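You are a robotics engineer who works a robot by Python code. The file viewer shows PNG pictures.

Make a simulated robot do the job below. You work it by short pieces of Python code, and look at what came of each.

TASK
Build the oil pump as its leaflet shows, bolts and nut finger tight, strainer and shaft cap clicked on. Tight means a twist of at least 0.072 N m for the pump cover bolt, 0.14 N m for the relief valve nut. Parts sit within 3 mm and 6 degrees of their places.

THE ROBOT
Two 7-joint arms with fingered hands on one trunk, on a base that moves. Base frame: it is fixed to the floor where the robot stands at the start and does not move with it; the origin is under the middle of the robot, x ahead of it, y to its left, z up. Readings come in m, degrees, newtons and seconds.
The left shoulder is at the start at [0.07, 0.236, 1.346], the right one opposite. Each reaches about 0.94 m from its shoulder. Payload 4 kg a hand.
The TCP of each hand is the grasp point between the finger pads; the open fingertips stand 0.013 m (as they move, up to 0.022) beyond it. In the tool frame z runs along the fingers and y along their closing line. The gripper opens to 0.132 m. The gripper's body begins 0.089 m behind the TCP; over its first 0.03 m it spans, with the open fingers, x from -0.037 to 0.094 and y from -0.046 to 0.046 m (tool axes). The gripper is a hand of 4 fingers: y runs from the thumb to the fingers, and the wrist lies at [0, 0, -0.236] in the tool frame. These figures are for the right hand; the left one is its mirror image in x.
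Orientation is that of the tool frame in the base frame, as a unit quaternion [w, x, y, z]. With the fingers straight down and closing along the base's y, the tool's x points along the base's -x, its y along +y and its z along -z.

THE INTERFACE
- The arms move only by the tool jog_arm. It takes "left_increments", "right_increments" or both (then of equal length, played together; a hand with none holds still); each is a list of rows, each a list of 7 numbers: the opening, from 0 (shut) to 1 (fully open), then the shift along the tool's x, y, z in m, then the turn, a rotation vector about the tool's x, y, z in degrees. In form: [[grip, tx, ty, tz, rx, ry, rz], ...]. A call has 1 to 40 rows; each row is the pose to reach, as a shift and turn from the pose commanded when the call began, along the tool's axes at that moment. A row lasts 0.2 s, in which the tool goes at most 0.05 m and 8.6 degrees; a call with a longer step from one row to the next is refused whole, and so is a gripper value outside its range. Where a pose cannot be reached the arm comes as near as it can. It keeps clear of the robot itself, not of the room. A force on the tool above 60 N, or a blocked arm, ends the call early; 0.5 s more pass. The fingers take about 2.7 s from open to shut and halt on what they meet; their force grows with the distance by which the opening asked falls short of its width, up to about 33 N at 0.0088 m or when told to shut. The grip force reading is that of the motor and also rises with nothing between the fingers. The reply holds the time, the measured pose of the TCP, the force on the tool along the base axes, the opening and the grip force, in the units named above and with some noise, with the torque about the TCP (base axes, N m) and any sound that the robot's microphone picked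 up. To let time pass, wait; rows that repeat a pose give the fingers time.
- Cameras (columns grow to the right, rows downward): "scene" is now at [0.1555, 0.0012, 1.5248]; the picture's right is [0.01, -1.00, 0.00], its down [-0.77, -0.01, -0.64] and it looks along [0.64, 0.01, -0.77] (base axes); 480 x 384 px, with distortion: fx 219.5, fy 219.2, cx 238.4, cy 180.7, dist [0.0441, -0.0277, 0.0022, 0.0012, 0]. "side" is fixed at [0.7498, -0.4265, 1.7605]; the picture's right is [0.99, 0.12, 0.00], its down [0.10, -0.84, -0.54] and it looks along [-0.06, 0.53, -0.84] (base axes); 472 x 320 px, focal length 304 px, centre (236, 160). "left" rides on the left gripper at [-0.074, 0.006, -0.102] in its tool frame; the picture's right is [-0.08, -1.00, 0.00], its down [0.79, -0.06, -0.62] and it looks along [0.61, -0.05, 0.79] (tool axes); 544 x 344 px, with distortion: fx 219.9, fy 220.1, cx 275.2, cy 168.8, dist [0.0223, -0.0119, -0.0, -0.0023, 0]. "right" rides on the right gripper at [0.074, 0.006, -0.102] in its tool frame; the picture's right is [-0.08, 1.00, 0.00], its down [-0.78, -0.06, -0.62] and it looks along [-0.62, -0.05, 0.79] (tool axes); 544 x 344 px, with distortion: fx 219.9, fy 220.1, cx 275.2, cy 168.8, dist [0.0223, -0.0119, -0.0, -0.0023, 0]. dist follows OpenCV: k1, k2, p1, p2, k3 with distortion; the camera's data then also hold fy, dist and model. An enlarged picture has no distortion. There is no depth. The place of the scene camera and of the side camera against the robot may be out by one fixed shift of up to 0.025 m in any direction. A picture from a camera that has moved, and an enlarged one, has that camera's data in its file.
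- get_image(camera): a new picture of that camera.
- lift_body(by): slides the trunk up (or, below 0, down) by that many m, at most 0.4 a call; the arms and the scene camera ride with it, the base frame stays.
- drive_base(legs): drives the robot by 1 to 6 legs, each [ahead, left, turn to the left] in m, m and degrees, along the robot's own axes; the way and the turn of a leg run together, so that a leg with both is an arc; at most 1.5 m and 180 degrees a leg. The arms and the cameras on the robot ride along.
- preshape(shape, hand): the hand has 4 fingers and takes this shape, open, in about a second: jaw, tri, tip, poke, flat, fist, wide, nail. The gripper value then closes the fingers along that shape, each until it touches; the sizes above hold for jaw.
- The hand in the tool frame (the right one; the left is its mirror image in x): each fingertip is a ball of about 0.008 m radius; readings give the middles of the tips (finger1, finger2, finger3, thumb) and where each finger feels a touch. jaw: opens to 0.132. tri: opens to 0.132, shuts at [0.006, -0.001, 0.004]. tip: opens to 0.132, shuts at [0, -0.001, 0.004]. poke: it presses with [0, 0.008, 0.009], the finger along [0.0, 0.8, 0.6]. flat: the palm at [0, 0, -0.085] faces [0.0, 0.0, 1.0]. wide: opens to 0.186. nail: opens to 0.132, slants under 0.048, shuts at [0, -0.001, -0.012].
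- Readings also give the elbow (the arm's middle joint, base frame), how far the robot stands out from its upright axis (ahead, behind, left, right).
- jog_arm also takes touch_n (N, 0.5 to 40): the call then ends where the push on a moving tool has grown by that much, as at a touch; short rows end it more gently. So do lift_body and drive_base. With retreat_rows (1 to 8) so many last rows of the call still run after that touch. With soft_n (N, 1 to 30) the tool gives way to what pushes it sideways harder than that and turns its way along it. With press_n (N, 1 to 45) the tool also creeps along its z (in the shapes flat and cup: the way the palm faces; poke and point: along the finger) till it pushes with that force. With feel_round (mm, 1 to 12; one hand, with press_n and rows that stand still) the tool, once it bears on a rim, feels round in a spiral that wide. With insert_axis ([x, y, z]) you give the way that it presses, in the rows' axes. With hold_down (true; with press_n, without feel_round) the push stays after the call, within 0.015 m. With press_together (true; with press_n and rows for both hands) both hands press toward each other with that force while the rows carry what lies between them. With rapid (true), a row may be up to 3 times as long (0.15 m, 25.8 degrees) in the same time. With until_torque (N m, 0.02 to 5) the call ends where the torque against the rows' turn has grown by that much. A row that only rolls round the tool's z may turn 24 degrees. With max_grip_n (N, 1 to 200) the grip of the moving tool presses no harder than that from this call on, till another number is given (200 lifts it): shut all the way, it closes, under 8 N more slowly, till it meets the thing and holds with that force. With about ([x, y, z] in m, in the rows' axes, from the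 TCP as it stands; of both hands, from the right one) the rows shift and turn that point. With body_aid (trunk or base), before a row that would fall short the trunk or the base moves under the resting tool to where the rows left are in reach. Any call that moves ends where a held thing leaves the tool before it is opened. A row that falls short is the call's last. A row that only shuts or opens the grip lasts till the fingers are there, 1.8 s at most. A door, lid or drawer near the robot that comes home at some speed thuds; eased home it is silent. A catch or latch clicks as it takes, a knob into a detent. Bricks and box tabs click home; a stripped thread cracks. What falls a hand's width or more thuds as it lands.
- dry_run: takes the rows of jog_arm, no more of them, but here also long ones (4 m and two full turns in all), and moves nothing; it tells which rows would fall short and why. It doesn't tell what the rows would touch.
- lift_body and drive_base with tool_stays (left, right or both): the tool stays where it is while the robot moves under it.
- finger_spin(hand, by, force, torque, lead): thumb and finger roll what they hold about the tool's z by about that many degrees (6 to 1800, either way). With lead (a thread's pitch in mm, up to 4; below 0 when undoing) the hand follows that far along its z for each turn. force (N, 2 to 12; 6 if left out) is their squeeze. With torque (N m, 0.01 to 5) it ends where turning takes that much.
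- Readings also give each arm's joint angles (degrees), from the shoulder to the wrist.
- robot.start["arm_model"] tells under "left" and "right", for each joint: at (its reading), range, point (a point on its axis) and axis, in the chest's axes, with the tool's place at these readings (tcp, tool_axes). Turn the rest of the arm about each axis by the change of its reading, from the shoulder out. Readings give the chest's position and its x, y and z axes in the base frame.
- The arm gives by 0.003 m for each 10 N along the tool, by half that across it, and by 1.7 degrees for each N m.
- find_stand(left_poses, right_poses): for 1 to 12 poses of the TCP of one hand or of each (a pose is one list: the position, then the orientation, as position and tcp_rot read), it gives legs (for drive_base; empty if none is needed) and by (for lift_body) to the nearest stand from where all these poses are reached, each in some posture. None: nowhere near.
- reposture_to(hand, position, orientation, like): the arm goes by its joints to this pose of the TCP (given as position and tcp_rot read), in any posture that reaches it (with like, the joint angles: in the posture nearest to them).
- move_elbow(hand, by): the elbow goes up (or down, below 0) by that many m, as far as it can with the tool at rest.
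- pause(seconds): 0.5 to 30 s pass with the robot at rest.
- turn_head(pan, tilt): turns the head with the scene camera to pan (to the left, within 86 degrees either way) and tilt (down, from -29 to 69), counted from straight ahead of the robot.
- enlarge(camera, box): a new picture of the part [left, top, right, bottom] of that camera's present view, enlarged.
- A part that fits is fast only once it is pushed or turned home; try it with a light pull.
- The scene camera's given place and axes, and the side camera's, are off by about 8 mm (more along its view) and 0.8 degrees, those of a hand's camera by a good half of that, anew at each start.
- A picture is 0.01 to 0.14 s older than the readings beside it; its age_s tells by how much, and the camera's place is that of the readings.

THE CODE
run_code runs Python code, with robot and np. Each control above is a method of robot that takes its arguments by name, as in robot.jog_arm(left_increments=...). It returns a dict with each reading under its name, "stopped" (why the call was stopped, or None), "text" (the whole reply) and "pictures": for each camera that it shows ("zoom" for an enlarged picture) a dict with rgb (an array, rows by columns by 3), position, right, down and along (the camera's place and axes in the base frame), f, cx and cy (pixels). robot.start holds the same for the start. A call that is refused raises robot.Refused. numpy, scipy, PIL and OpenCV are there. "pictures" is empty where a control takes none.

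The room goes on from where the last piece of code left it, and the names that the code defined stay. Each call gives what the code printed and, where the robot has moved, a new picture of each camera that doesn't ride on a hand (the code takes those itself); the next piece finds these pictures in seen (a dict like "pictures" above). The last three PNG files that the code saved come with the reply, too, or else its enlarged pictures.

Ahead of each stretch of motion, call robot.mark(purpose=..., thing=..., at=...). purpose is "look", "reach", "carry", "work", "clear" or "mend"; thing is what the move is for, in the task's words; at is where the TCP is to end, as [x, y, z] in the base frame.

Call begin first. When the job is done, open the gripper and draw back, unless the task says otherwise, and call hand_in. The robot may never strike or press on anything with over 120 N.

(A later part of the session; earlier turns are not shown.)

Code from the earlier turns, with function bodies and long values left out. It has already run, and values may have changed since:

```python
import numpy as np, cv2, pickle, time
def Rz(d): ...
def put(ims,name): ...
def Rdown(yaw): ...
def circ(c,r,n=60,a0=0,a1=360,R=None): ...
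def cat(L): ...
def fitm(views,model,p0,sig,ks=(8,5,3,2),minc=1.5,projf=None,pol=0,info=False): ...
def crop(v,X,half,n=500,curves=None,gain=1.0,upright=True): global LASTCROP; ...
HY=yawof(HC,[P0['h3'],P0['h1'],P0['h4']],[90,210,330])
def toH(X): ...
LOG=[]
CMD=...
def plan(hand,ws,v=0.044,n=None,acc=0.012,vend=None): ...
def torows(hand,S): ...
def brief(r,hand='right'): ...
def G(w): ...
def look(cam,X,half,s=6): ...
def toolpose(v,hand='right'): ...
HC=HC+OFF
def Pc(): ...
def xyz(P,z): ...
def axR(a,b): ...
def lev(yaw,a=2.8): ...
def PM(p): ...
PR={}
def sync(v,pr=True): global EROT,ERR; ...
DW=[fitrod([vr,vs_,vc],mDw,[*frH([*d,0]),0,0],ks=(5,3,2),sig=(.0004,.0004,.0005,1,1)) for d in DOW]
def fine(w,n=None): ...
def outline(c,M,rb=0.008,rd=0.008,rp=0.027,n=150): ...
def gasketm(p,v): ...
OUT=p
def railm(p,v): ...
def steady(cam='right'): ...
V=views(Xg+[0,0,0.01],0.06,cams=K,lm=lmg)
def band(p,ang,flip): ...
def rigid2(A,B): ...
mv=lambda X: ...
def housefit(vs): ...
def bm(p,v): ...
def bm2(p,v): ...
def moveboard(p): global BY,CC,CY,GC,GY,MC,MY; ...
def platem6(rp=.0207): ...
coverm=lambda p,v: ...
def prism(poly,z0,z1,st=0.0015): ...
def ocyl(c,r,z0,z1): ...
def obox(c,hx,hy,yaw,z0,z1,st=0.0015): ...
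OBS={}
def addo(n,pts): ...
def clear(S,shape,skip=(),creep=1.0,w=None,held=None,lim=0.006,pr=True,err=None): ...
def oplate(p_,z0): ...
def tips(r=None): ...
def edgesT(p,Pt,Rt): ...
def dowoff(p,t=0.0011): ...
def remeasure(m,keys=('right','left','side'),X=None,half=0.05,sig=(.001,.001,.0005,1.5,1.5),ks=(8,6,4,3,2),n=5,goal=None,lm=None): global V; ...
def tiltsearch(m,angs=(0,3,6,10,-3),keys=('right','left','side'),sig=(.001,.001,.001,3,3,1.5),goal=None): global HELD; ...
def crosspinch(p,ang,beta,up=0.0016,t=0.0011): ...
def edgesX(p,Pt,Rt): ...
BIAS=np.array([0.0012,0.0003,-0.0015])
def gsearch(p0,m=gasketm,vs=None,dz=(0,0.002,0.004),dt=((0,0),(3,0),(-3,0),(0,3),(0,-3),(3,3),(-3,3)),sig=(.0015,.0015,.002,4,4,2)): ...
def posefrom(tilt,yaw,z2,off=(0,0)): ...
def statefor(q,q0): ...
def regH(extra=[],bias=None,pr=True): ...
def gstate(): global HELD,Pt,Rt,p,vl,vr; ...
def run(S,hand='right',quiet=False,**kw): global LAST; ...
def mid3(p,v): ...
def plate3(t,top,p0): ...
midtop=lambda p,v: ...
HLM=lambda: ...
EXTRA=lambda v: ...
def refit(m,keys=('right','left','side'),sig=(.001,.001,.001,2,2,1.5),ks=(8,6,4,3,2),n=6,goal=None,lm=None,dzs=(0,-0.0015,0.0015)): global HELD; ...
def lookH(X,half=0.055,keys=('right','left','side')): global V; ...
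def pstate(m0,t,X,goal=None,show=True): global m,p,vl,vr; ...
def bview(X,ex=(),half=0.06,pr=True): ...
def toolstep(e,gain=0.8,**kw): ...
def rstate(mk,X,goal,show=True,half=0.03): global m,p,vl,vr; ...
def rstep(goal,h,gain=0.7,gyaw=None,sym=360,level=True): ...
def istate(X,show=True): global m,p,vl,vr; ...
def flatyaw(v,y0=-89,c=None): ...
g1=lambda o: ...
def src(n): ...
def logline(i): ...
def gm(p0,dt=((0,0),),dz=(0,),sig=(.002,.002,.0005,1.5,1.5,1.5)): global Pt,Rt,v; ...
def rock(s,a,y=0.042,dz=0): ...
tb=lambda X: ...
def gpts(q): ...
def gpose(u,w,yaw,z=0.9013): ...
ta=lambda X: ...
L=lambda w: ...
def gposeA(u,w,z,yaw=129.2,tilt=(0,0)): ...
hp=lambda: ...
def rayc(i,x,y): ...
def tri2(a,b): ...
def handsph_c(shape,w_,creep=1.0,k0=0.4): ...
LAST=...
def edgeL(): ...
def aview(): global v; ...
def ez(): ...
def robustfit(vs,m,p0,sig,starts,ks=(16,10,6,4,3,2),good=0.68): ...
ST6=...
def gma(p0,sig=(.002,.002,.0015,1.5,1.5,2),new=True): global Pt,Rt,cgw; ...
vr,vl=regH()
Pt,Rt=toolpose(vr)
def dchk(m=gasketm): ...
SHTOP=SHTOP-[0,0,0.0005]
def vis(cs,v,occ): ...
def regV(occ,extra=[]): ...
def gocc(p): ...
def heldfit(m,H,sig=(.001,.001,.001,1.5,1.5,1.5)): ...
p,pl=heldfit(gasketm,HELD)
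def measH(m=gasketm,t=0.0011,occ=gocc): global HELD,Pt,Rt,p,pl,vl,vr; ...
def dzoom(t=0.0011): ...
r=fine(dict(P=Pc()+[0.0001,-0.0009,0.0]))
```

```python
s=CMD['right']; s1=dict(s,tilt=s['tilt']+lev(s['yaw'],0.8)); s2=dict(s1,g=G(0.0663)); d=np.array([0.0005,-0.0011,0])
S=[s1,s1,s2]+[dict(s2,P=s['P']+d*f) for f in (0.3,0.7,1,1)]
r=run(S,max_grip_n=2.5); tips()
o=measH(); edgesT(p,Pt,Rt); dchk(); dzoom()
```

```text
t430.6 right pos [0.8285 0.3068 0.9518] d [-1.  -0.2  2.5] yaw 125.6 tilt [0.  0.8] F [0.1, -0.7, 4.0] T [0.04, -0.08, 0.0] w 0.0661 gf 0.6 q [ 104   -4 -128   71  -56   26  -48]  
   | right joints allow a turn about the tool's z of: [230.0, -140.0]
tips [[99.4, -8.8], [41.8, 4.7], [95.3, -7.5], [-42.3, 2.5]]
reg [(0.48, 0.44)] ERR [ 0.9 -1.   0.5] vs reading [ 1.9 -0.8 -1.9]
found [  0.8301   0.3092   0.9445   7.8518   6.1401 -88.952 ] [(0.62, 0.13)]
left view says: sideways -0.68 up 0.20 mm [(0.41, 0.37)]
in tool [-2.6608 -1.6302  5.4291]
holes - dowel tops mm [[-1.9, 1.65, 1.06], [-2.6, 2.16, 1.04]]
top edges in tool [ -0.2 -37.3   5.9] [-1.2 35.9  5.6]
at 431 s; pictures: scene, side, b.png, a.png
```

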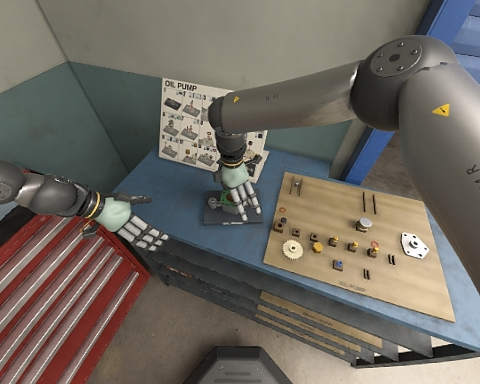

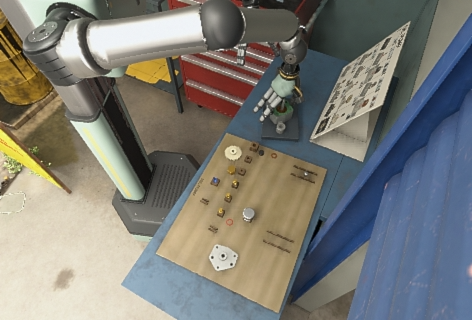

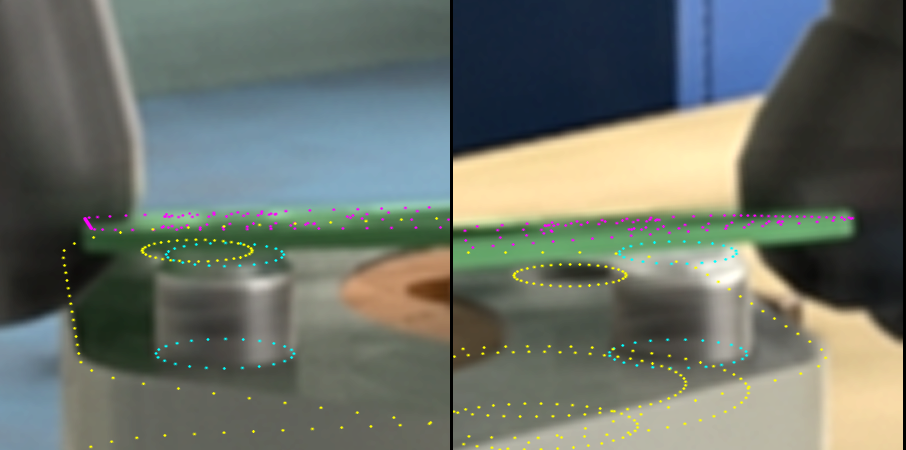

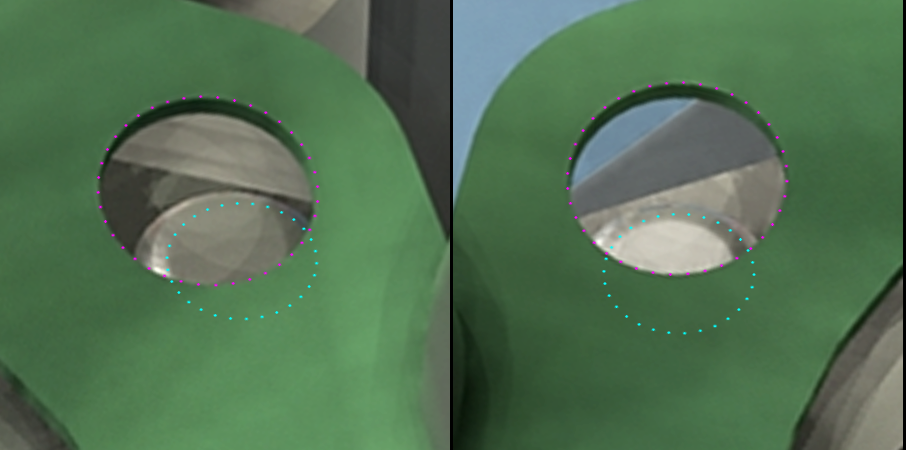

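```python
print(LAST['text'])
put([crop(vl,xyz(HC,0.945),0.062,1200,None,gain=1.7)],'a.png'); put([crop(vr,xyz(HC,0.945),0.07,1000,None,gain=1.5)],'b.png')
```

```text
time_s: 430.6
left_position: [0.7282, 0.5245, 0.9773]
left_tcp_rot: [0.158, 0.812, -0.5, 0.255]
left_ft_force: [0.3, 0.2, -0.7]
left_ft_torque: [-0.01, -0.01, 0.0]
left_grip_width: 0.1317
left_grip_force: 0.0
left_shape: jaw
left_fingertips: [[-0.0229, 0.0741, 0.0054], [0.0, 0.0736, 0.005], [0.0226, 0.0739, 0.0047], [-0.0007, -0.076, 0.0046]]
left_joint angles: [97.0, 74.8, -115.7, 120.6, -39.7, 4.2, -20.3]
left_elbow: [0.4331, 0.8517, 1.3247]
right_position: [0.8285, 0.3068, 0.9518]
right_tcp_rot: [0.003, 0.889, -0.457, -0.006]
right_ft_force: [0.1, -0.7, 4.0]
right_ft_torque: [0.04, -0.08, 0.0]
right_grip_width: 0.0661
right_grip_force: 0.6
right_shape: tip
right_fingertips: [[0.0232, 0.0994, -0.0088], [-0.0002, 0.0418, 0.0047], [-0.0237, 0.0953, -0.0075], [-0.0002, -0.0423, 0.0025]]
right_joint angles: [104.1, -3.8, -128.1, 71.1, -56.2, 25.9, -47.5]
right_elbow: [0.6528, 0.1011, 1.3871]
right joints allow a turn about the tool's z of: [230.0, -140.0]
trunk travel left (down, up): [-0.8, 0.14]
robot x, y, heading: [0.2479, 0.288, 0.0]
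stands out: [0.654, 0.288, 0.641, 0.299]
chest position: [0.2481, 0.2914, 1.3226]
chest axes: [[1.0, 0.0011, -0.0032], [-0.0011, 1.0, -0.0016], [0.0032, 0.0016, 1.0]]
head pan, tilt: [0.6, 50.0]
at 431 s; pictures: a.png, b.png
```

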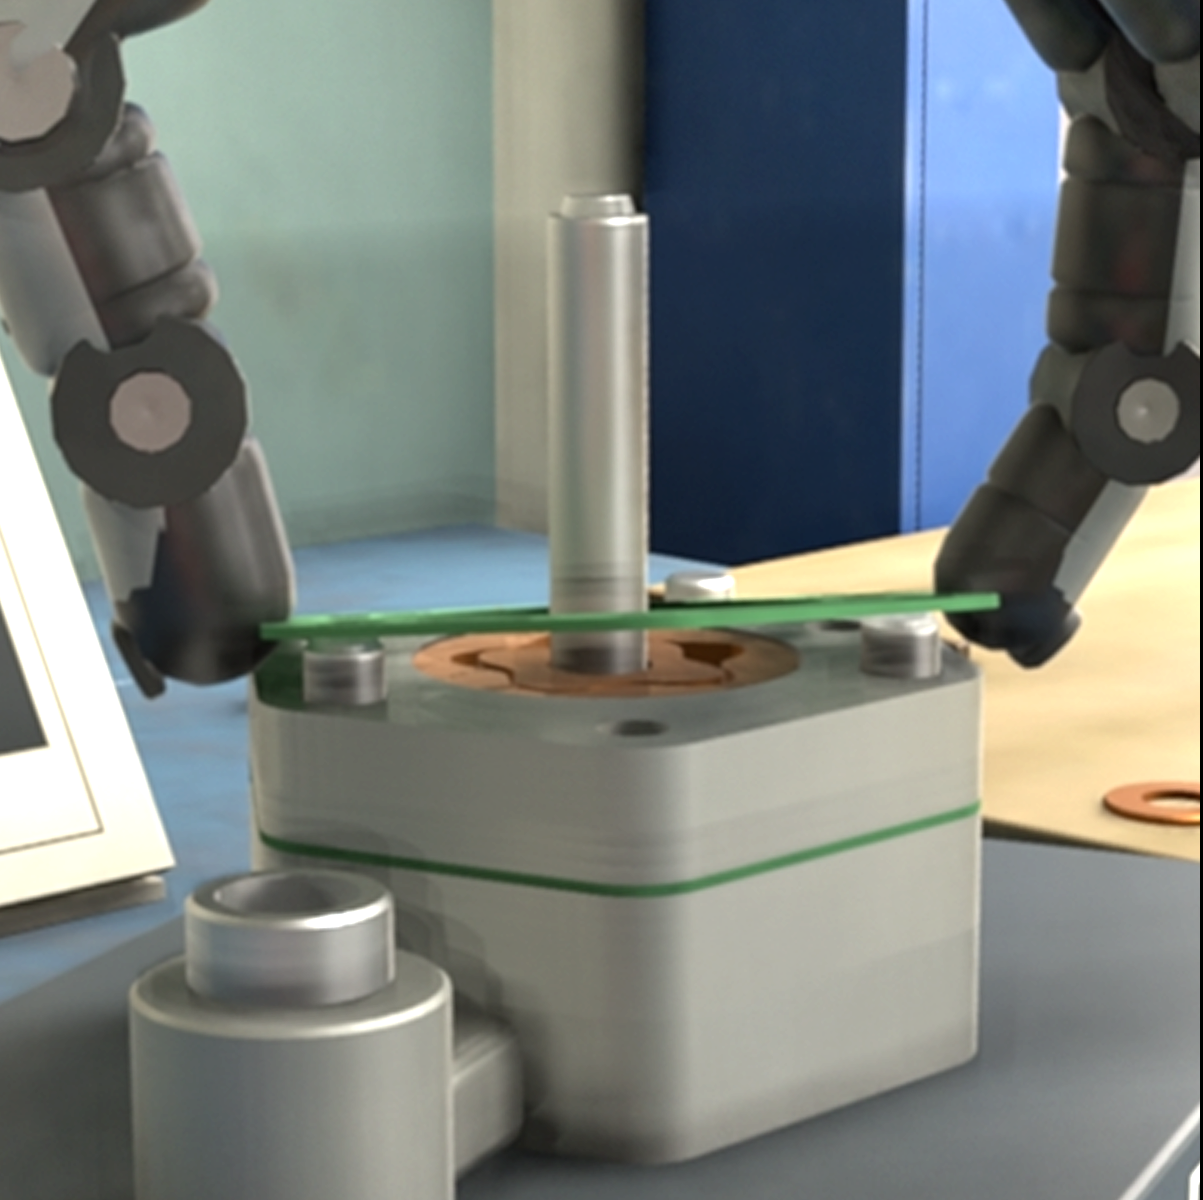

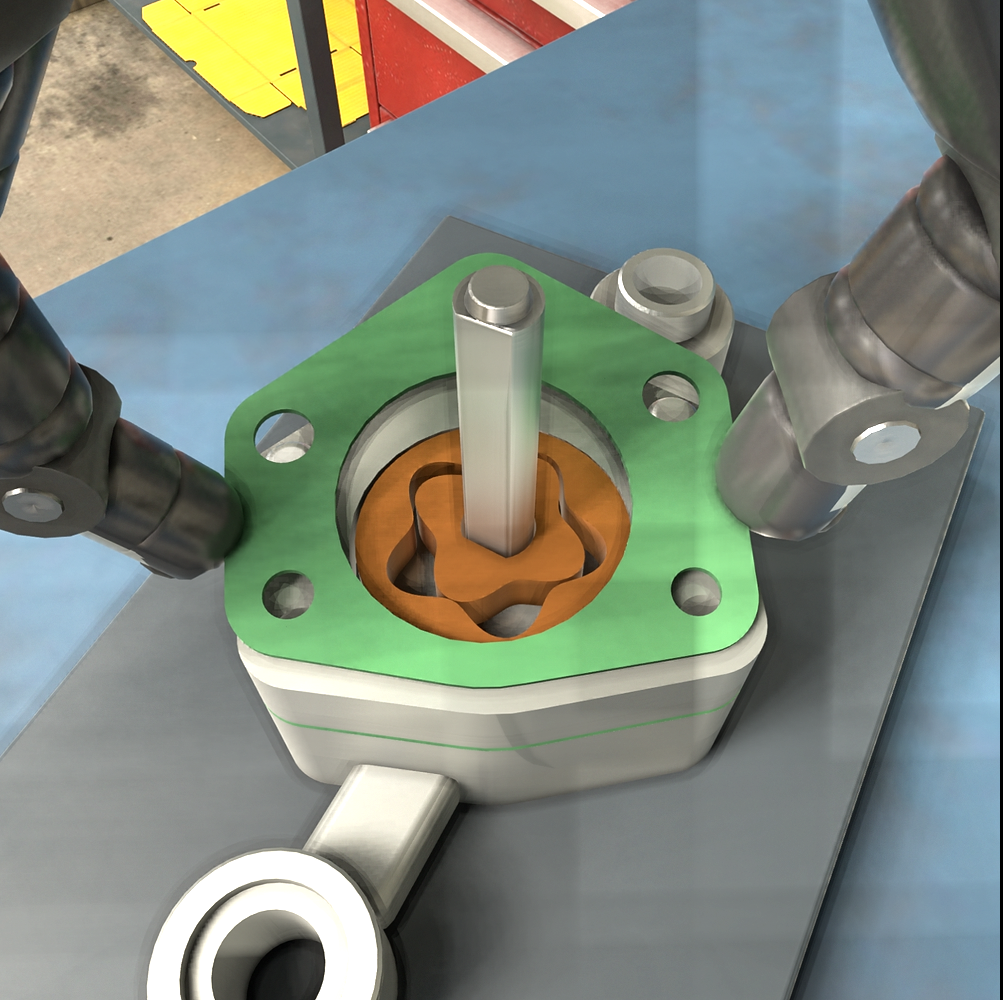

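```python
robot.mark(purpose='mend',thing='gasket',at=[0.81,0.335,0.953])
def gcloud(p): return np.vstack([outline(p[:3]-PM(p)[:,2]*z,PM(p),*OUT,n=400)[0] for z in (0,0.0011)])
addo('gB',gcloud(p)); s=CMD['right']; Rr=Rdown(125.5)
qg=np.r_[HC[:2],0.9445,0,0,HY]
Mg=Rz(HY); n1=Mg@[-1,0,0]; n2=Mg@[np.cos(np.radians(248.6)),np.sin(np.radians(248.6)),0]
O_=outline([0,0,0],Mg,*OUT,n=900)[0]; d1,d2=(O_@n1).max(),(O_@n2).max(); print(d1,d2,n1@Rr,n2@Rr)
xc=-0.031; ey=Rr[:,1]; ex=Rr[:,0]
yt=(d1+0.008-xc*(n1@ex))/(n1@ey); yf=(d2+0.008-xc*(n2@ex))/(n2@ey); wv=yf-yt-0.0165; print(yt,yf,wv)
PV=xyz(HC+ex*xc+ey*((yt+yf)/2+0.0005),0.9492+0.0043)   # true TCP at the end of the push
Pb=PV-ex*0.0065-np.array([0.0008,0,0.0])
S=[dict(s,g=G(0.082),P=s['P']+[0,0,0.001])]+plan('right',[dict(P=xyz(s['P']-ex*0.016,PV[2]),g=G(0.082),tilt=np.zeros(3),b=0.004),dict(P=Pb+ex*0.004,g=G(0.066),b=0.004),dict(P=Pb,g=G(wv+0.004))],v=0.008,acc=0.003)
S=[S[0]]+[dict(x,g=max(x['g'],G(0.082)) if (x['P']-s['P'])@ex>-0.017 else x['g']) for x in S[1:]]+[dict(S[-1],g=G(wv))]
o=clear(S[1:],'tip',creep=0,lim=0.004,pr=False,err=np.array([0.0008,0,0])); print({k:(round(d*1000,1),i) for k,(d,i) in o.items()}); print([(round((x['P']-s['P'])@ex*1000),round(x['g']*132)) for x in S])
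```

```text
0.036179787696159066 0.03347551248231721 [-0.836  -0.5487  0.    ] [-0.8159  0.5781  0.    ]
-0.03328352458203767 0.027988870816653168 0.04477239539869084
{('midplate', 'thumb'): (np.float64(3.8), 0.25), ('gB', 'finger'): (np.float64(2.0), 8), ('gB', 'thumb'): (np.float64(2.5), 2.5)}
[(0, 82), (-1, 82), (-5, 82), (-11, 82), (-18, 80), (-25, 73), (-31, 66), (-35, 54), (-36, 49), (-36, 45)]
at 431 s; pictures: none, as the robot has not moved
```

```python
r=run(S); tips()
def measF(m=gasketm,t=0.0011,occ=gocc,sig=(.002,.002,.001,2,2,2)):
    """a part lying free at the housing"""
    global vr,vl,p,pl,Pt,Rt
    lookH(p[:3],keys=('right','left')); vr,vl=V['right'],V['left']
    vr['adj']=np.zeros(6); vr['adj'][:3]=np.array(LAST['right_position'])+BIAS-toolpose(vr)[0]
    regV(occ(p)); p=robustfit([vr],m,p,sig,ST6+[(0,0,-5,-7,-6,0),(2,-2,-5,-7,-6,1)],good=0.6); Pt,Rt=toolpose(vr); print('in tool',(p[:3]-Pt)@Rt*1000,'tool - push end',(Pt-PV)@Rt*1000); return dowoff(p,t)
o=measF(); put([crop(vl,xyz(HC,0.945),0.055,700,[gasketm(p,vl)],gain=1.7),crop(vr,xyz(HC,0.945),0.06,700,[gasketm(p,vr)],gain=1.4)],'a.png')
```

```text
t434.2 right pos [0.8098 0.3392 0.956 ] d [-1.9  0.1  2.5] yaw 125.5 tilt [-0.1  0.1] F [0.0, 0.6, 0.7] T [0.0, -0.01, -0.02] w 0.0426 gf 0.1 q [ 104   -7 -126   72  -58   24  -44]  
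   | right joints allow a turn about the tool's z of: [230.0, -140.0]
tips [[102.2, -13.1], [29.9, 6.0], [99.7, -9.8], [-32.1, 4.4]]
reg [(0.41, 0.41)] ERR [ 0.4 -0.   0.1] vs reading [ 2.3 -0.1 -2.4]
found [  0.8299   0.3091   0.9452   7.6056   6.2101 -88.9216] [(0.71, 0.17)]
in tool [34.7232  2.7811  8.3485] tool - push end [-6.7146  0.335  -0.1274]
holes - dowel tops mm [[-2.13, 1.66, 1.68], [-2.8, 2.13, 1.85]]
at 434 s; pictures: scene, side, a.png
```

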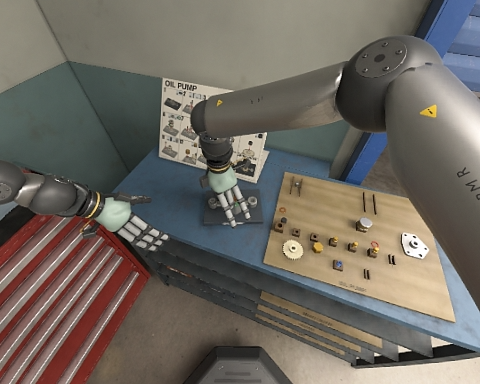

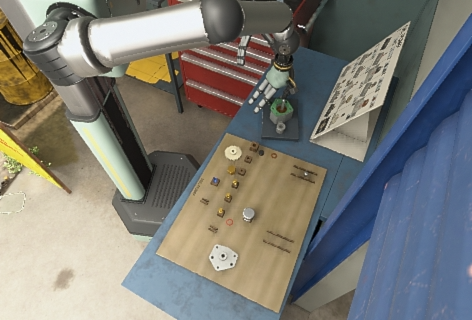

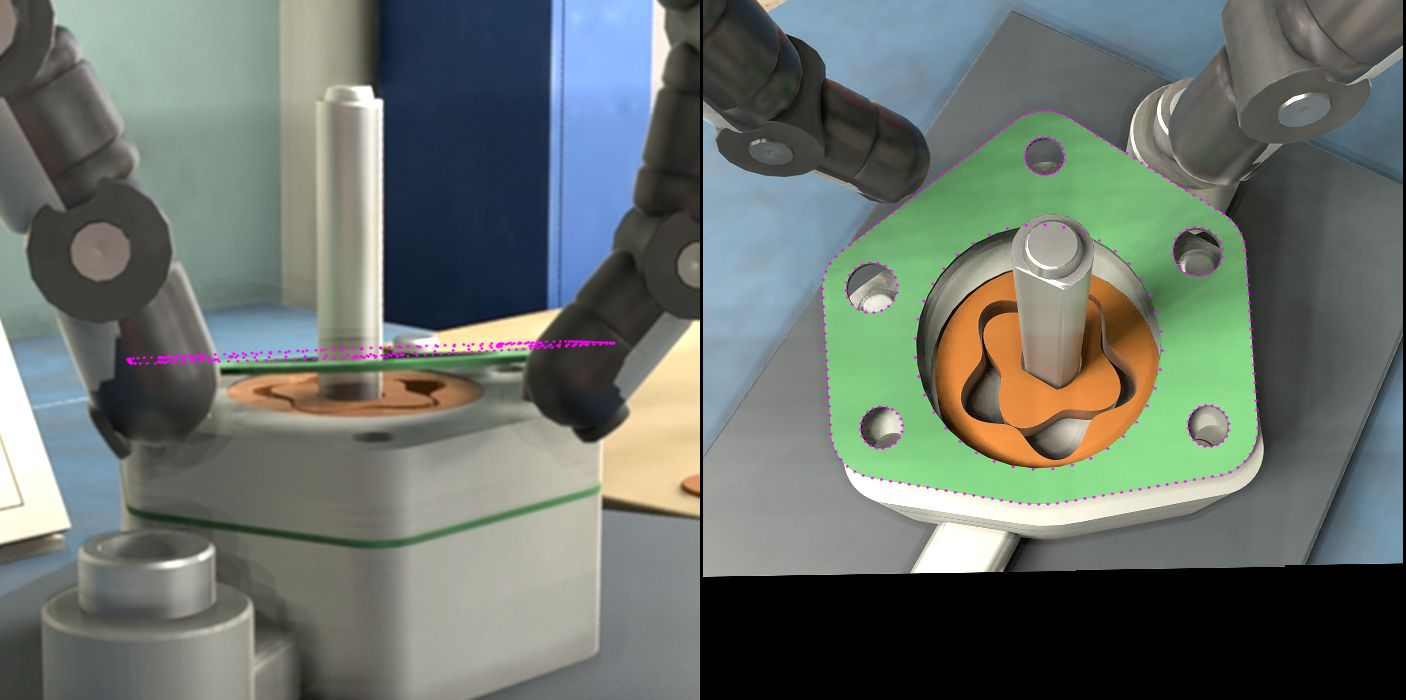

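```python
robot.mark(purpose='work',thing='gasket',at=[float(x) for x in PV])
s=CMD['right']; r=run([dict(s,P=s['P']+ex*d*0.001) for d in (0.8,1.8,2.8,3.6,4.2,4.6,4.6)]); tips()
o=measF(); put([crop(vl,xyz(HC,0.945),0.055,700,None,gain=1.7),crop(vr,xyz(HC,0.945),0.06,700,[gasketm(p,vr)],gain=1.4)],'a.png')
```

```text
t436.0 right pos [0.8142 0.3366 0.9563] d [-0.2  1.3  2.8] yaw 125.5 tilt [-0.1  0.1] F [-0.3, 0.4, 0.7] T [0.03, -0.02, -0.03] w 0.0443 gf 0.0 q [ 104   -6 -126   72  -57   25  -44]  
   | right joints allow a turn about the tool's z of: [230.0, -140.0]
tips [[102.4, -13.9], [29.5, 5.3], [102.4, -12.3], [-32.1, 4.4]]
reg [(0.41, 0.43)] ERR [1.1 0.1 0.5] vs reading [ 1.2 -1.2 -2.3]
found [  0.8313   0.3086   0.9449   7.3544   5.932  -87.4345] [(0.73, 0.17)]
in tool [31.0568  2.6318  9.0944] tool - push end [-1.7945 -0.2432 -0.53  ]
holes - dowel tops mm [[-1.39, 1.52, 1.39], [-1.16, 0.85, 1.26]]
at 436 s; pictures: scene, side, a.png
```

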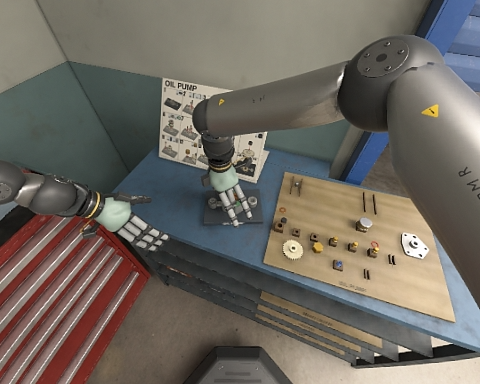

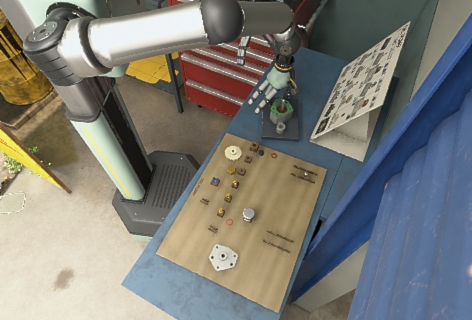

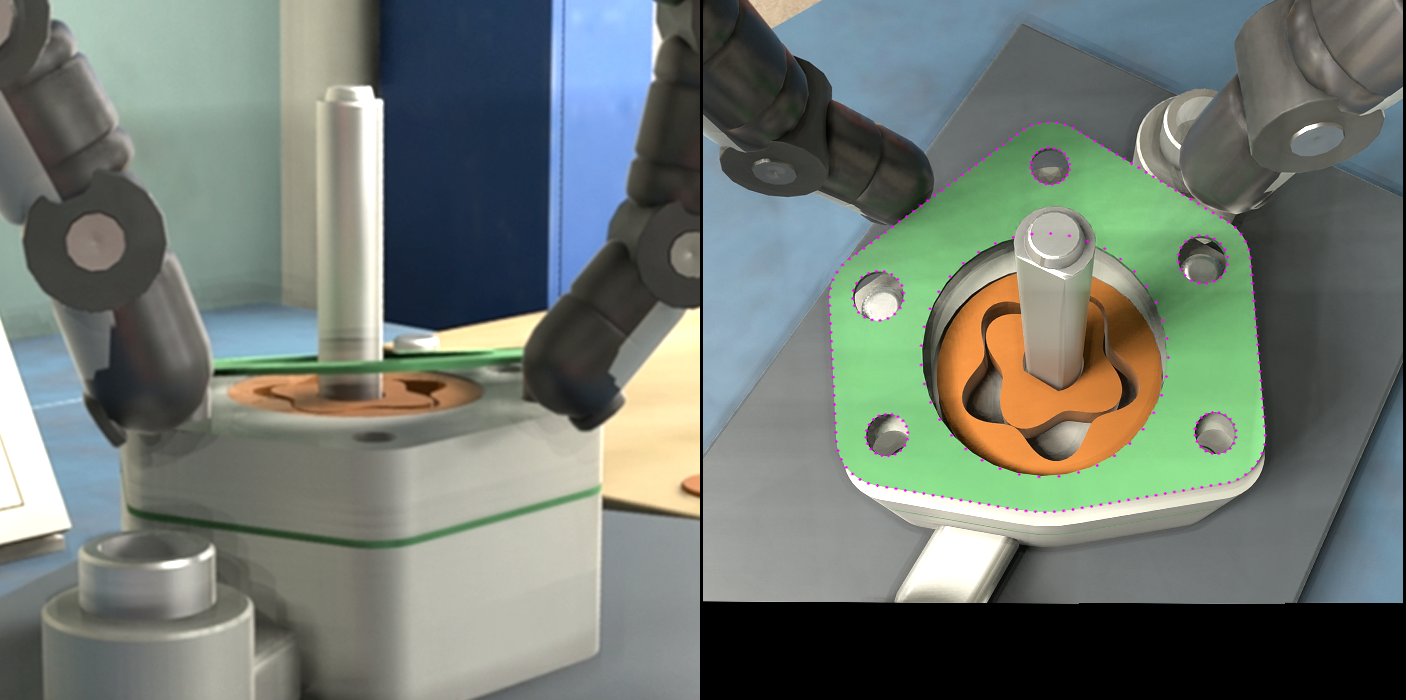

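```python
s=CMD['right']; r=run([dict(s,P=s['P']+(ex-ey*0.12)*d*0.001) for d in (0.4,0.8,1.05,1.3,1.5,1.7,1.7)]); tips()
o=measF(); print('in tool axes',np.round(o@Rt*1000,2).tolist()); put([crop(vl,xyz(HC,0.945),0.055,700,None,gain=1.7),crop(vr,xyz(HC,0.945),0.06,700,[gasketm(p,vr)],gain=1.4)],'a.png')
```

```text
t437.4 right pos [0.8136 0.334  0.9535] d [-1.9 -0.1  0. ] yaw 125.5 tilt [-0.1  0.1] F [-0.4, 0.0, -0.1] T [0.01, 0.0, 0.0] w 0.0443 gf 0.0 q [ 104   -7 -126   72  -57   25  -45]  
   | right joints allow a turn about the tool's z of: [230.0, -140.0]
tips [[102.4, -13.9], [29.5, 5.3], [102.4, -12.3], [-32.1, 4.4]]
reg [(0.46, 0.43)] ERR [ 0.4  0.8 -0.5] vs reading [ 2.4  0.8 -0.5]
found [  0.8318   0.308    0.9434   3.1649  -3.9191 -86.8494] [(0.67, 0.16)]
in tool [31.0573  2.7206  9.5479] tool - push end [-1.0182 -0.36    0.4784]
holes - dowel tops mm [[-1.23, 1.01, 0.48], [-0.45, 0.03, -4.65]]
in tool axes [[-1.54, 0.41, -0.47], [-0.27, 0.35, 4.65]]
at 437 s; pictures: scene, side, a.png
```

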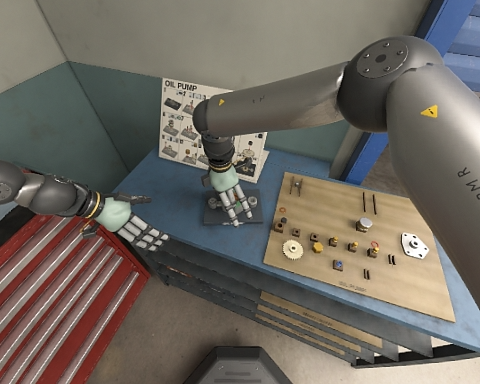

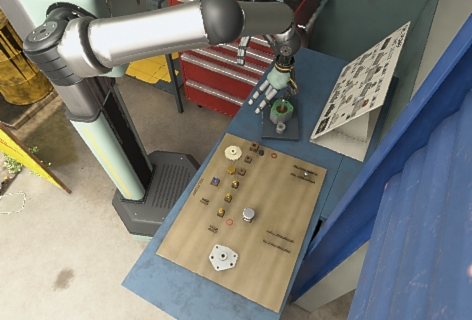

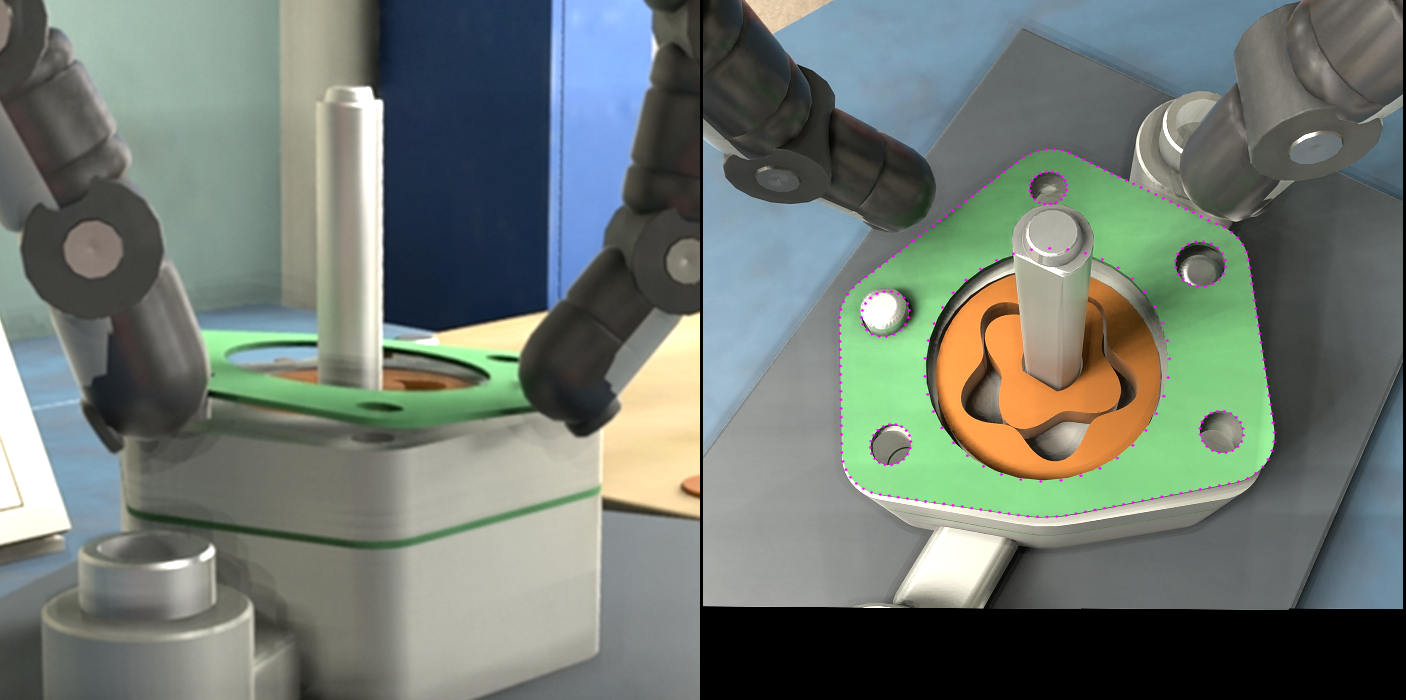

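```python
s=CMD['right']; r=run([dict(s,P=s['P']+(ex+ey*0.25)*d*0.001) for d in (0.5,1.0,1.4,1.75,2.05,2.3,2.3)]); tips()
o=measF(); print('in tool axes',np.round(o@Rt*1000,2).tolist()); put([crop(vl,xyz(HC,0.945),0.055,700,None,gain=1.7),crop(vr,xyz(HC,0.945),0.06,700,[gasketm(p,vr)],gain=1.4)],'a.png')
```

```text
t438.9 right pos [0.8169 0.3319 0.9534] d [ 0.5  0.  -0.1] yaw 125.5 tilt [-0.1  0.1] F [-0.3, 0.0, -0.2] T [-0.02, 0.01, 0.01] w 0.0443 gf 0.1 q [ 104   -6 -126   72  -57   25  -45]  
   | right joints allow a turn about the tool's z of: [230.0, -140.0]
tips [[102.4, -13.9], [29.5, 5.3], [102.4, -12.3], [-32.1, 4.4]]
reg [(0.53, 0.25)] ERR [ 1.6 -0.5 -0. ] vs reading [ 1.1 -0.6  0.1]
found [  0.8324   0.307    0.9403   0.0491   0.2274 -88.0092] [(0.6, 0.17)]
in tool [28.2332  2.3579 12.9799] tool - push end [ 2.9803  0.0038 -0.0148]
holes - dowel tops mm [[-0.08, -0.23, -5.06], [-0.21, -0.45, -5.02]]
in tool axes [[0.17, 0.17, 5.06], [0.28, 0.41, 5.02]]
at 439 s; pictures: scene, side, a.png
```

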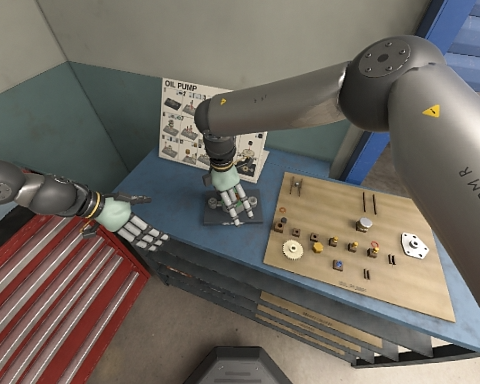

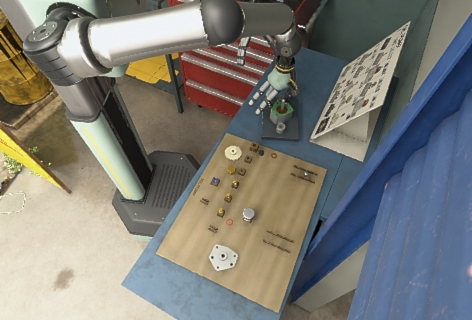

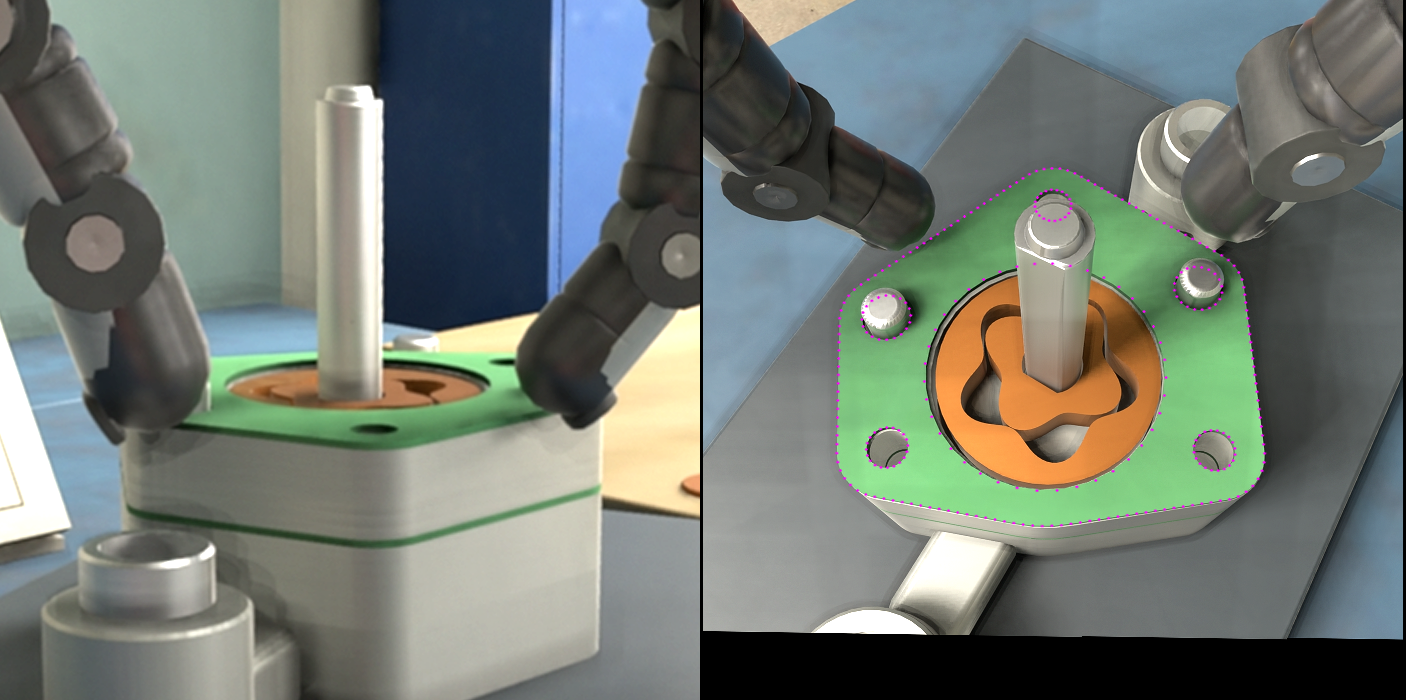

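```python
for i in range(119,148): 
    if LOG[i][0]=='right': logline(i)
PGB=p.copy(); DT=[]
for D in DW:
    t0=D[:3]+axR(D[3],D[4])[:,2]*0.020
    pp,q=fitm([vr],lambda p,v:cat([circ(p[:3],0.0026,40),circ(p[:3]-[0,0,0.0014],0.004,40)]),t0,[.0008,.0008,0],ks=(8,5,3,2)); print(np.round((pp-t0)*1000,2),q,np.round(toH(pp)*1000,2)); DT.append(pp)
pp,q=fitm([vr],lambda p,v:circ(p[:3],0.0031,40),SHTOP,[.001,.001,0],ks=(14,8,5,3,2)); print('shaft tip',np.round((pp-SHTOP)*1000,2),q)
put([crop(vr,t,0.008,330,[circ(t,0.0026,30)],gain=1.2) for t in DT]+[crop(vr,pp,0.008,330,[circ(pp,0.0031,30)],gain=1.2),crop(vl,pp,0.008,330,[circ(pp,0.0031,30)],gain=1.5)],'a.png')
```

```text
119 t244 [794  58 919] y-68 cmd84.0 w81.4 gf0.1 Fz-0 [50.2  4.2] [-50.9   3.7]  
120 t246 [796  60 902] y-68 cmd82.0 w81.8 gf0.1 Fz0 [48.7  4.7] [-50.5   3.5]  
121 t247 [796  60 902] y-68 cmd62.0 w67.1 gf12.0 Fz1 [39.4  4.6] [-44.7   3.5]  [-, [00.1, 34.7, 05.], -, [-00.9, -39.3, 03.6]] 
122 t249 [793  61 934] y-68 cmd62.0 w77.2 gf11.8 Fz-0 [39.4  4.6] [-45.6   4.2]  [-, [00.3, 33.5, 05.6], -, [-00.5, -38.6, 04.2]] 
123 t256 [ 827  307 1012] y126 cmd62.0 w77.9 gf11.9 Fz-2 [39.4  4.6] [-45.6   4.2]  [-, [-00.5, 34., 05.6], -, [00.9, -38.3, 03.9]] 
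124 t257 [ 827  307 1005] y126 cmd62.0 w77.9 gf13.0 Fz-1 [39.4  4.6] [-45.6   4.2]  [-, [00.1, 33.8, 04.9], -, [00.9, -38.6, 04.3]] 
125 t260 [828 307 962] y126 cmd62.0 w75.7 gf11.9 Fz-1 [37.7  4.5] [-43.8   3.9]  [-, [00.1, 34.1, 05.5], -, [00.2, -39.1, 04.9]] 
126 t263 [832 310 950] y126 cmd62.0 w42.6 gf11.9 Fz16 [18.7  3.3] [-31.7   3.2]  ommanded pose now lies on the 
127 t265 [826 307 968] y126 cmd72.0 w70.4 gf0.2 Fz-1 [44.2  5.1] [-45.6   2.9]  
128 t271 [ 597 -164  900] y40 cmd47.0 w48.4 gf0.1 Fz-0 [ 31.8 -10.7] [-33.6 -12.6]  
129 t272 [ 597 -166  890] y40 cmd47.0 w48.4 gf0.1 Fz1 [ 31.8 -10.7] [-33.6 -12.6]  
130 t274 [ 595 -166  890] y40 cmd27.0 w32.4 gf5.9 Fz2 [ 23.1 -11.5] [-27.6 -12. ]  [-, [01.5, 17.7, -04.], [-22.8, 92.3, 03.5], [01.3, -20.9, -03.4]] 
131 t276 [ 595 -165  923] y40 cmd27.0 w31.6 gf5.8 Fz-0 [ 23.1 -11.5] [-27.  -11.5]  [-, [01.2, 17.8, -03.8], -, [00.4, -21.1, -02.6]] 
132 t282 [832 306 949] y57 cmd27.0 w30.5 gf6.1 Fz-0 [22.4 -9.7] [-27.  -11.5]  [-, [01.3, 19.3, -02.8], -, [01.4, -20.1, -03.]] 
133 t284 [830 309 947] y56 cmd27.0 w30.5 gf6.2 Fz0 [22.4 -9.7] [-27.  -11.5]  [-, [01.3, 18.9, -02.], -, [00.7, -21., -04.]] 
134 t285 [830 308 944] y56 cmd27.0 w30.5 gf6.5 Fz-1 [22.4 -9.7] [-27.  -11.5]  [-, [01.2, 18.9, -02.4], -, [01.3, -21.1, -02.]] 
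135 t286 [832 310 942] y56 cmd27.0 w26.0 gf0.1 Fz-0 [ 21.1 -11.5] [-22.8 -12.8]  e held thing left the tool; th
136 t290 [628 -25 904] y40 cmd31.0 w30.0 gf0.1 Fz0 [ 23.  -11.2] [-24.9 -12.9]  
137 t292 [631 -22 892] y40 cmd31.0 w30.0 gf0.0 Fz-1 [ 23.  -11.2] [-24.9 -12.9]  
138 t292 [632 -21 889] y40 cmd31.0 w30.0 gf0.0 Fz-0 [ 23.  -11.2] [-24.9 -12.9]  
139 t294 [630 -23 890] y40 cmd15.0 w22.2 gf5.4 Fz2 [ 18.2 -11.7] [-21.5 -13.4]  [-, [0.0, 12.9, -05.], -, [01., -14.9, -05.1]] 
140 t295 [631 -22 923] y40 cmd15.0 w21.0 gf6.0 Fz-1 [ 18.2 -10.8] [-21.5 -13.4]  [-, [0.0, 13.2, -04.], -, [00.8, -15.9, -03.8]] 
141 t300 [826 306 999] y94 cmd15.0 w20.9 gf6.3 Fz-0 [ 18.2 -10.8] [-21.5 -13.4]  [-, [00.6, 13.4, -04.1], -, [02.6, -14.1, -03.6]] 
142 t302 [830 308 991] y94 cmd15.0 w20.9 gf6.3 Fz-0 [ 18.2 -10.8] [-21.5 -13.4]  [-, [-00.8, 13.2, -03.6], -, [02.1, -16.1, -03.1]] 
143 t303 [830 307 990] y94 cmd15.0 w20.9 gf5.9 Fz-1 [ 18.2 -10.8] [-21.5 -13.4]  [-, [-00.3, 13.2, -04.8], -, [02.5, -15.2, -04.3]] 
144 t305 [830 309 983] y94 cmd15.0 w11.8 gf5.6 Fz-0 [ 12.4 -11.9] [-15.9 -13.6]  e held thing left the tool; th
145 t308 [831 308 968] y94 cmd4.0 w5.4 gf4.9 Fz2 [  9.5 -11.8] [-12.8 -12.6]  [-, [-00.2, 03., -05.2], -, [-01.5, -06.8, -06.1]] 
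146 t309 [831 309 967] y100 cmd4.0 w5.2 gf4.6 Fz1 [  9.5 -11.8] [-12.8 -12.6]  [-, [00.1, 03.3, -05.], -, [-01.3, -06.8, -04.8]] 
147 t310 [830 309 967] y96 cmd4.0 w4.0 gf1.6 Fz1 [  7.9 -11.4] [-12.8 -12.6]  [-, [-01.2, 02.9, -04.], -, [-01.1, -05.4, -03.8]] 
[-0.29  0.57  0.  ] [(0.49, 0.36)] [-26.5   15.78  19.24]
[-0.42  0.03  0.  ] [(0.28, 0.56)] [  7.63 -30.37  19.35]
shaft tip [ 0.16 -0.59  0.  ] [(0.53, 0.36)]
at 439 s; pictures: a.png
```

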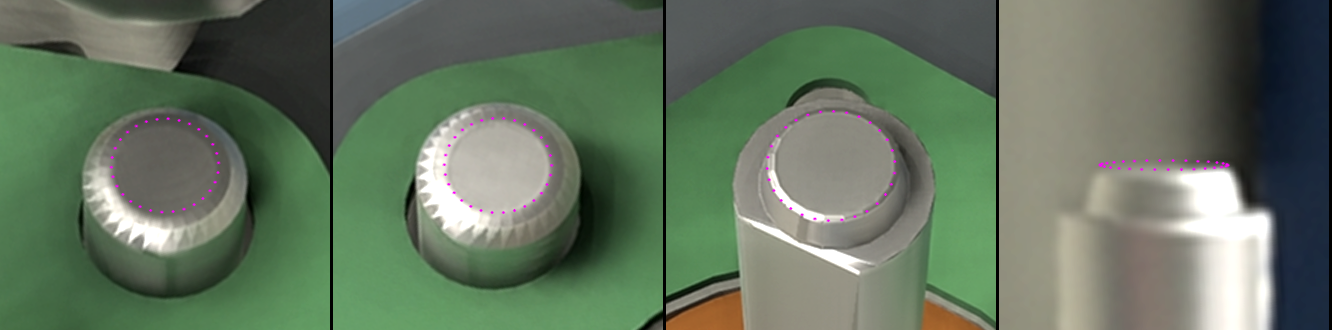

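```python
SHTOP=np.array([0.8328,0.3071,0.9865]); OBS.pop('gB',None)
for D,t in zip(DW,DT): D[:3]=t-axR(D[3],D[4])[:,2]*0.020
addo('gask2',np.vstack([outline(xyz(HC,0.9395),Rz(HY),*OUT,n=200)[0]]))
pc=np.array(PR['cover'],float); print(pc)
Pc_=xyz(pc,0.9064-0.0065); robot.mark(purpose='reach',thing='cover',at=[float(x) for x in Pc_])
s=CMD['right']; ERR=np.array([0.0005,0,-0.0005])
W=[dict(P=s['P']+[0,0,0.030]-ex*0.004,b=0.015),dict(P=np.array([0.80,0.30,1.025]),yaw=118,g=G(0.06),b=0.03),dict(P=np.array([0.715,-0.16,0.99]),yaw=78,b=0.05),dict(P=Pc_+[0,0,0.030],yaw=74,tilt=np.zeros(3),g=G(0.08))]
S=plan('right',W,v=0.046,acc=0.012)
o=clear(S,'tip',creep=0,lim=0.012); print(robot.dry_run(right_increments=torows('right',S))['text'][:100])
```

```text
[ 0.6979 -0.2175  0.8944  0.      0.     41.2133]
clearance: gask2/thumb 3.4 @0.2, gask2/finger 3.6 @0.2, midplate/thumb 3.7 @0.2, midplate/finger 3.9 @0.2, dowels/thumb 4.0 @0.2, dowels/finger 7.4 @0.2 | rows 18
every row is in reach
right fingertips at the last pose, as now bent (base frame): [[0.593, -0.211,
at 439 s; pictures: scene, side
```

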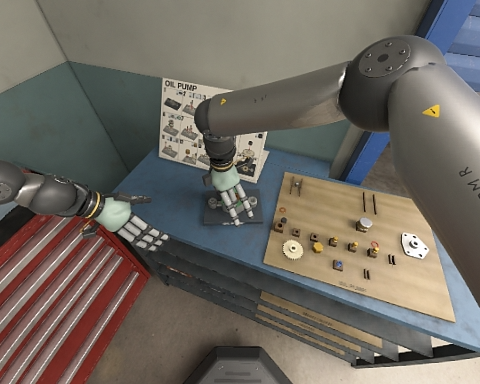

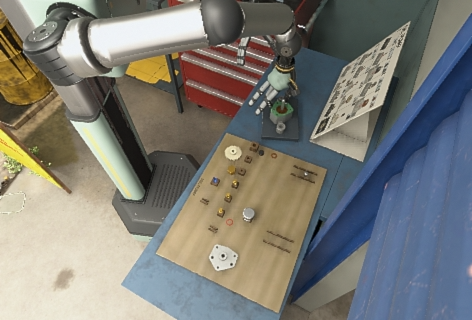

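```python
W[-1]['g']=1.0; W[-2]['g']=0.9; S=plan('right',W,v=0.046,acc=0.012)
r=run(S); r=robot.preshape(shape='nail',hand='right'); LAST=r; CMD['right']['g']=1.0
v=bview([pc[:3]],('cover',),0.085)
p=robustfit([v],coverm,pc,(.002,.002,.0004,.3,.3,2),ST6[:7],good=0.6)
put([crop(v,p[:3],0.06,900,[coverm(p,v)],gain=1.0)],'a.png')
```

```text
t443.6 right pos [ 0.6968 -0.2179  0.9315] d [-1.1 -0.4  1.6] yaw 74.3 tilt [ 0.3 -0.2] F [-0.3, 0.2, -1.2] T [-0.01, -0.02, -0.01] w 0.1319 gf 0.0 q [ 108   74 -127   96  -70    3  -54]  
   | right joints allow a turn about the tool's z of: [220.0, -120.0]
reg [(0.33, 0.12)] ERR [0.2 1.8 6.1] vs reading [1.3 2.3 4.6]
found [ 0.6989 -0.2143  0.8948  0.0016  0.1664 41.1494] [(0.22, 0.08)]
at 445 s; pictures: scene, side, a.png
```

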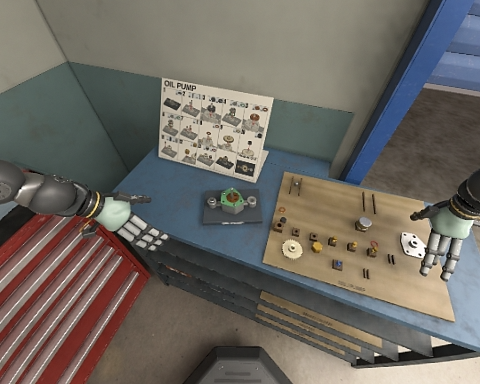

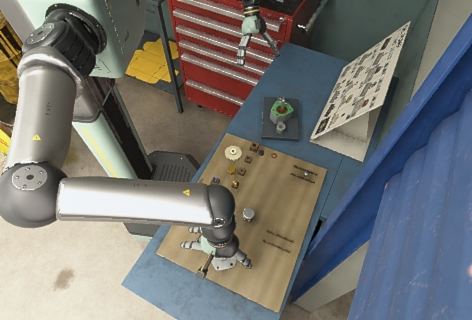

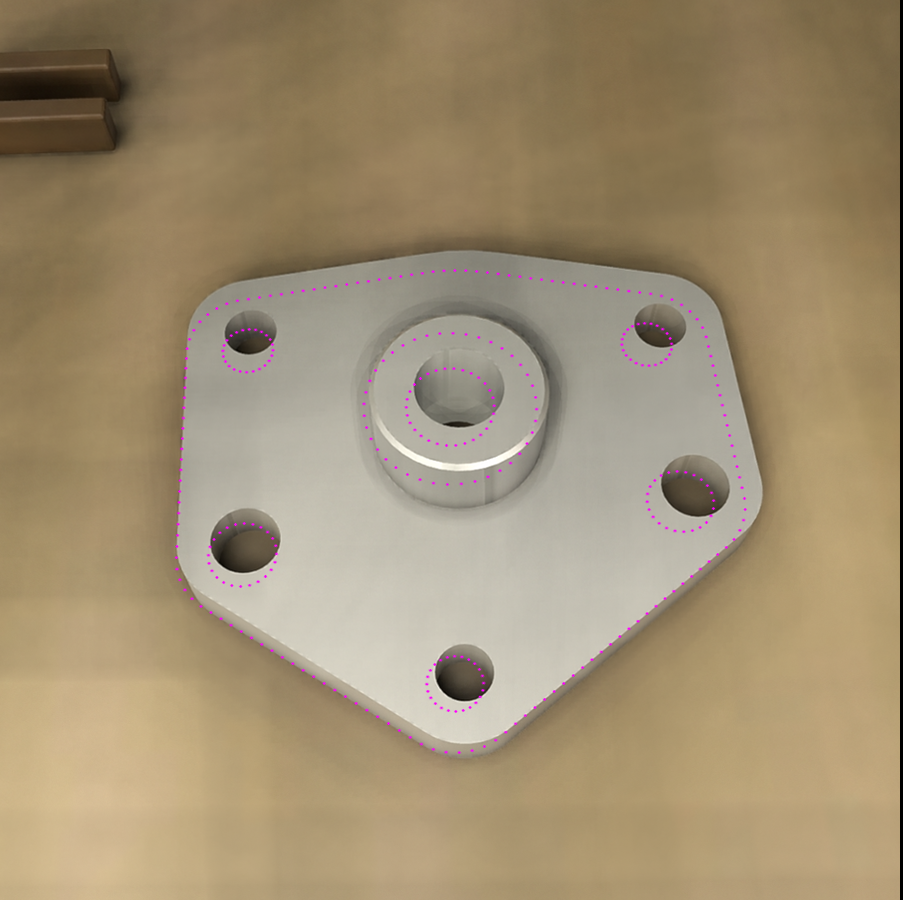

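```python
def rawview(X,half,bias=(-0.0005,-0.0003,-0.0008),new=True):
    global v,Pt,Rt
    if new: steady(); v=look('right',X,half)
    v['adj']=np.zeros(6); v['adj'][:3]=np.array(LAST['right_position'])+bias-toolpose(v)[0]; Pt,Rt=toolpose(v); sync(v,False); return v
rawview(None,0,new=False)
p=robustfit([v],coverm,pc,(.003,.003,.002,.5,.5,2),ST6[:7]+ST6[-2:],good=0.6); print('in tool',(p[:3]-Pt)@Rt*1000,'ERR',ERR*1000)
bs,q=fitm([v],lambda b,v:cat([circ(b[:3],b[3],50),circ(b[:3],b[4],40)]),[*(p[:3]+[0,0,0.012]),0.0110,0.0056],[.0001,.0001,.001,.0005,.0005],ks=(6,4,3,2)); print(bs-np.r_[p[:3],0,0],q)
put([crop(v,p[:3],0.055,900,[coverm(p,v)],gain=1.0)],'a.png')
```

```text
found [ 0.6981 -0.2175  0.8947 -0.0314  0.0381 41.1452] [(0.79, 0.12)]
in tool [-1.054  -1.4793 35.8657] ERR [-1.5578 -0.7596  0.7   ]
[ 0.     -0.      0.0112  0.0109  0.0052] [(0.46, 0.32)]
at 445 s; pictures: a.png
```

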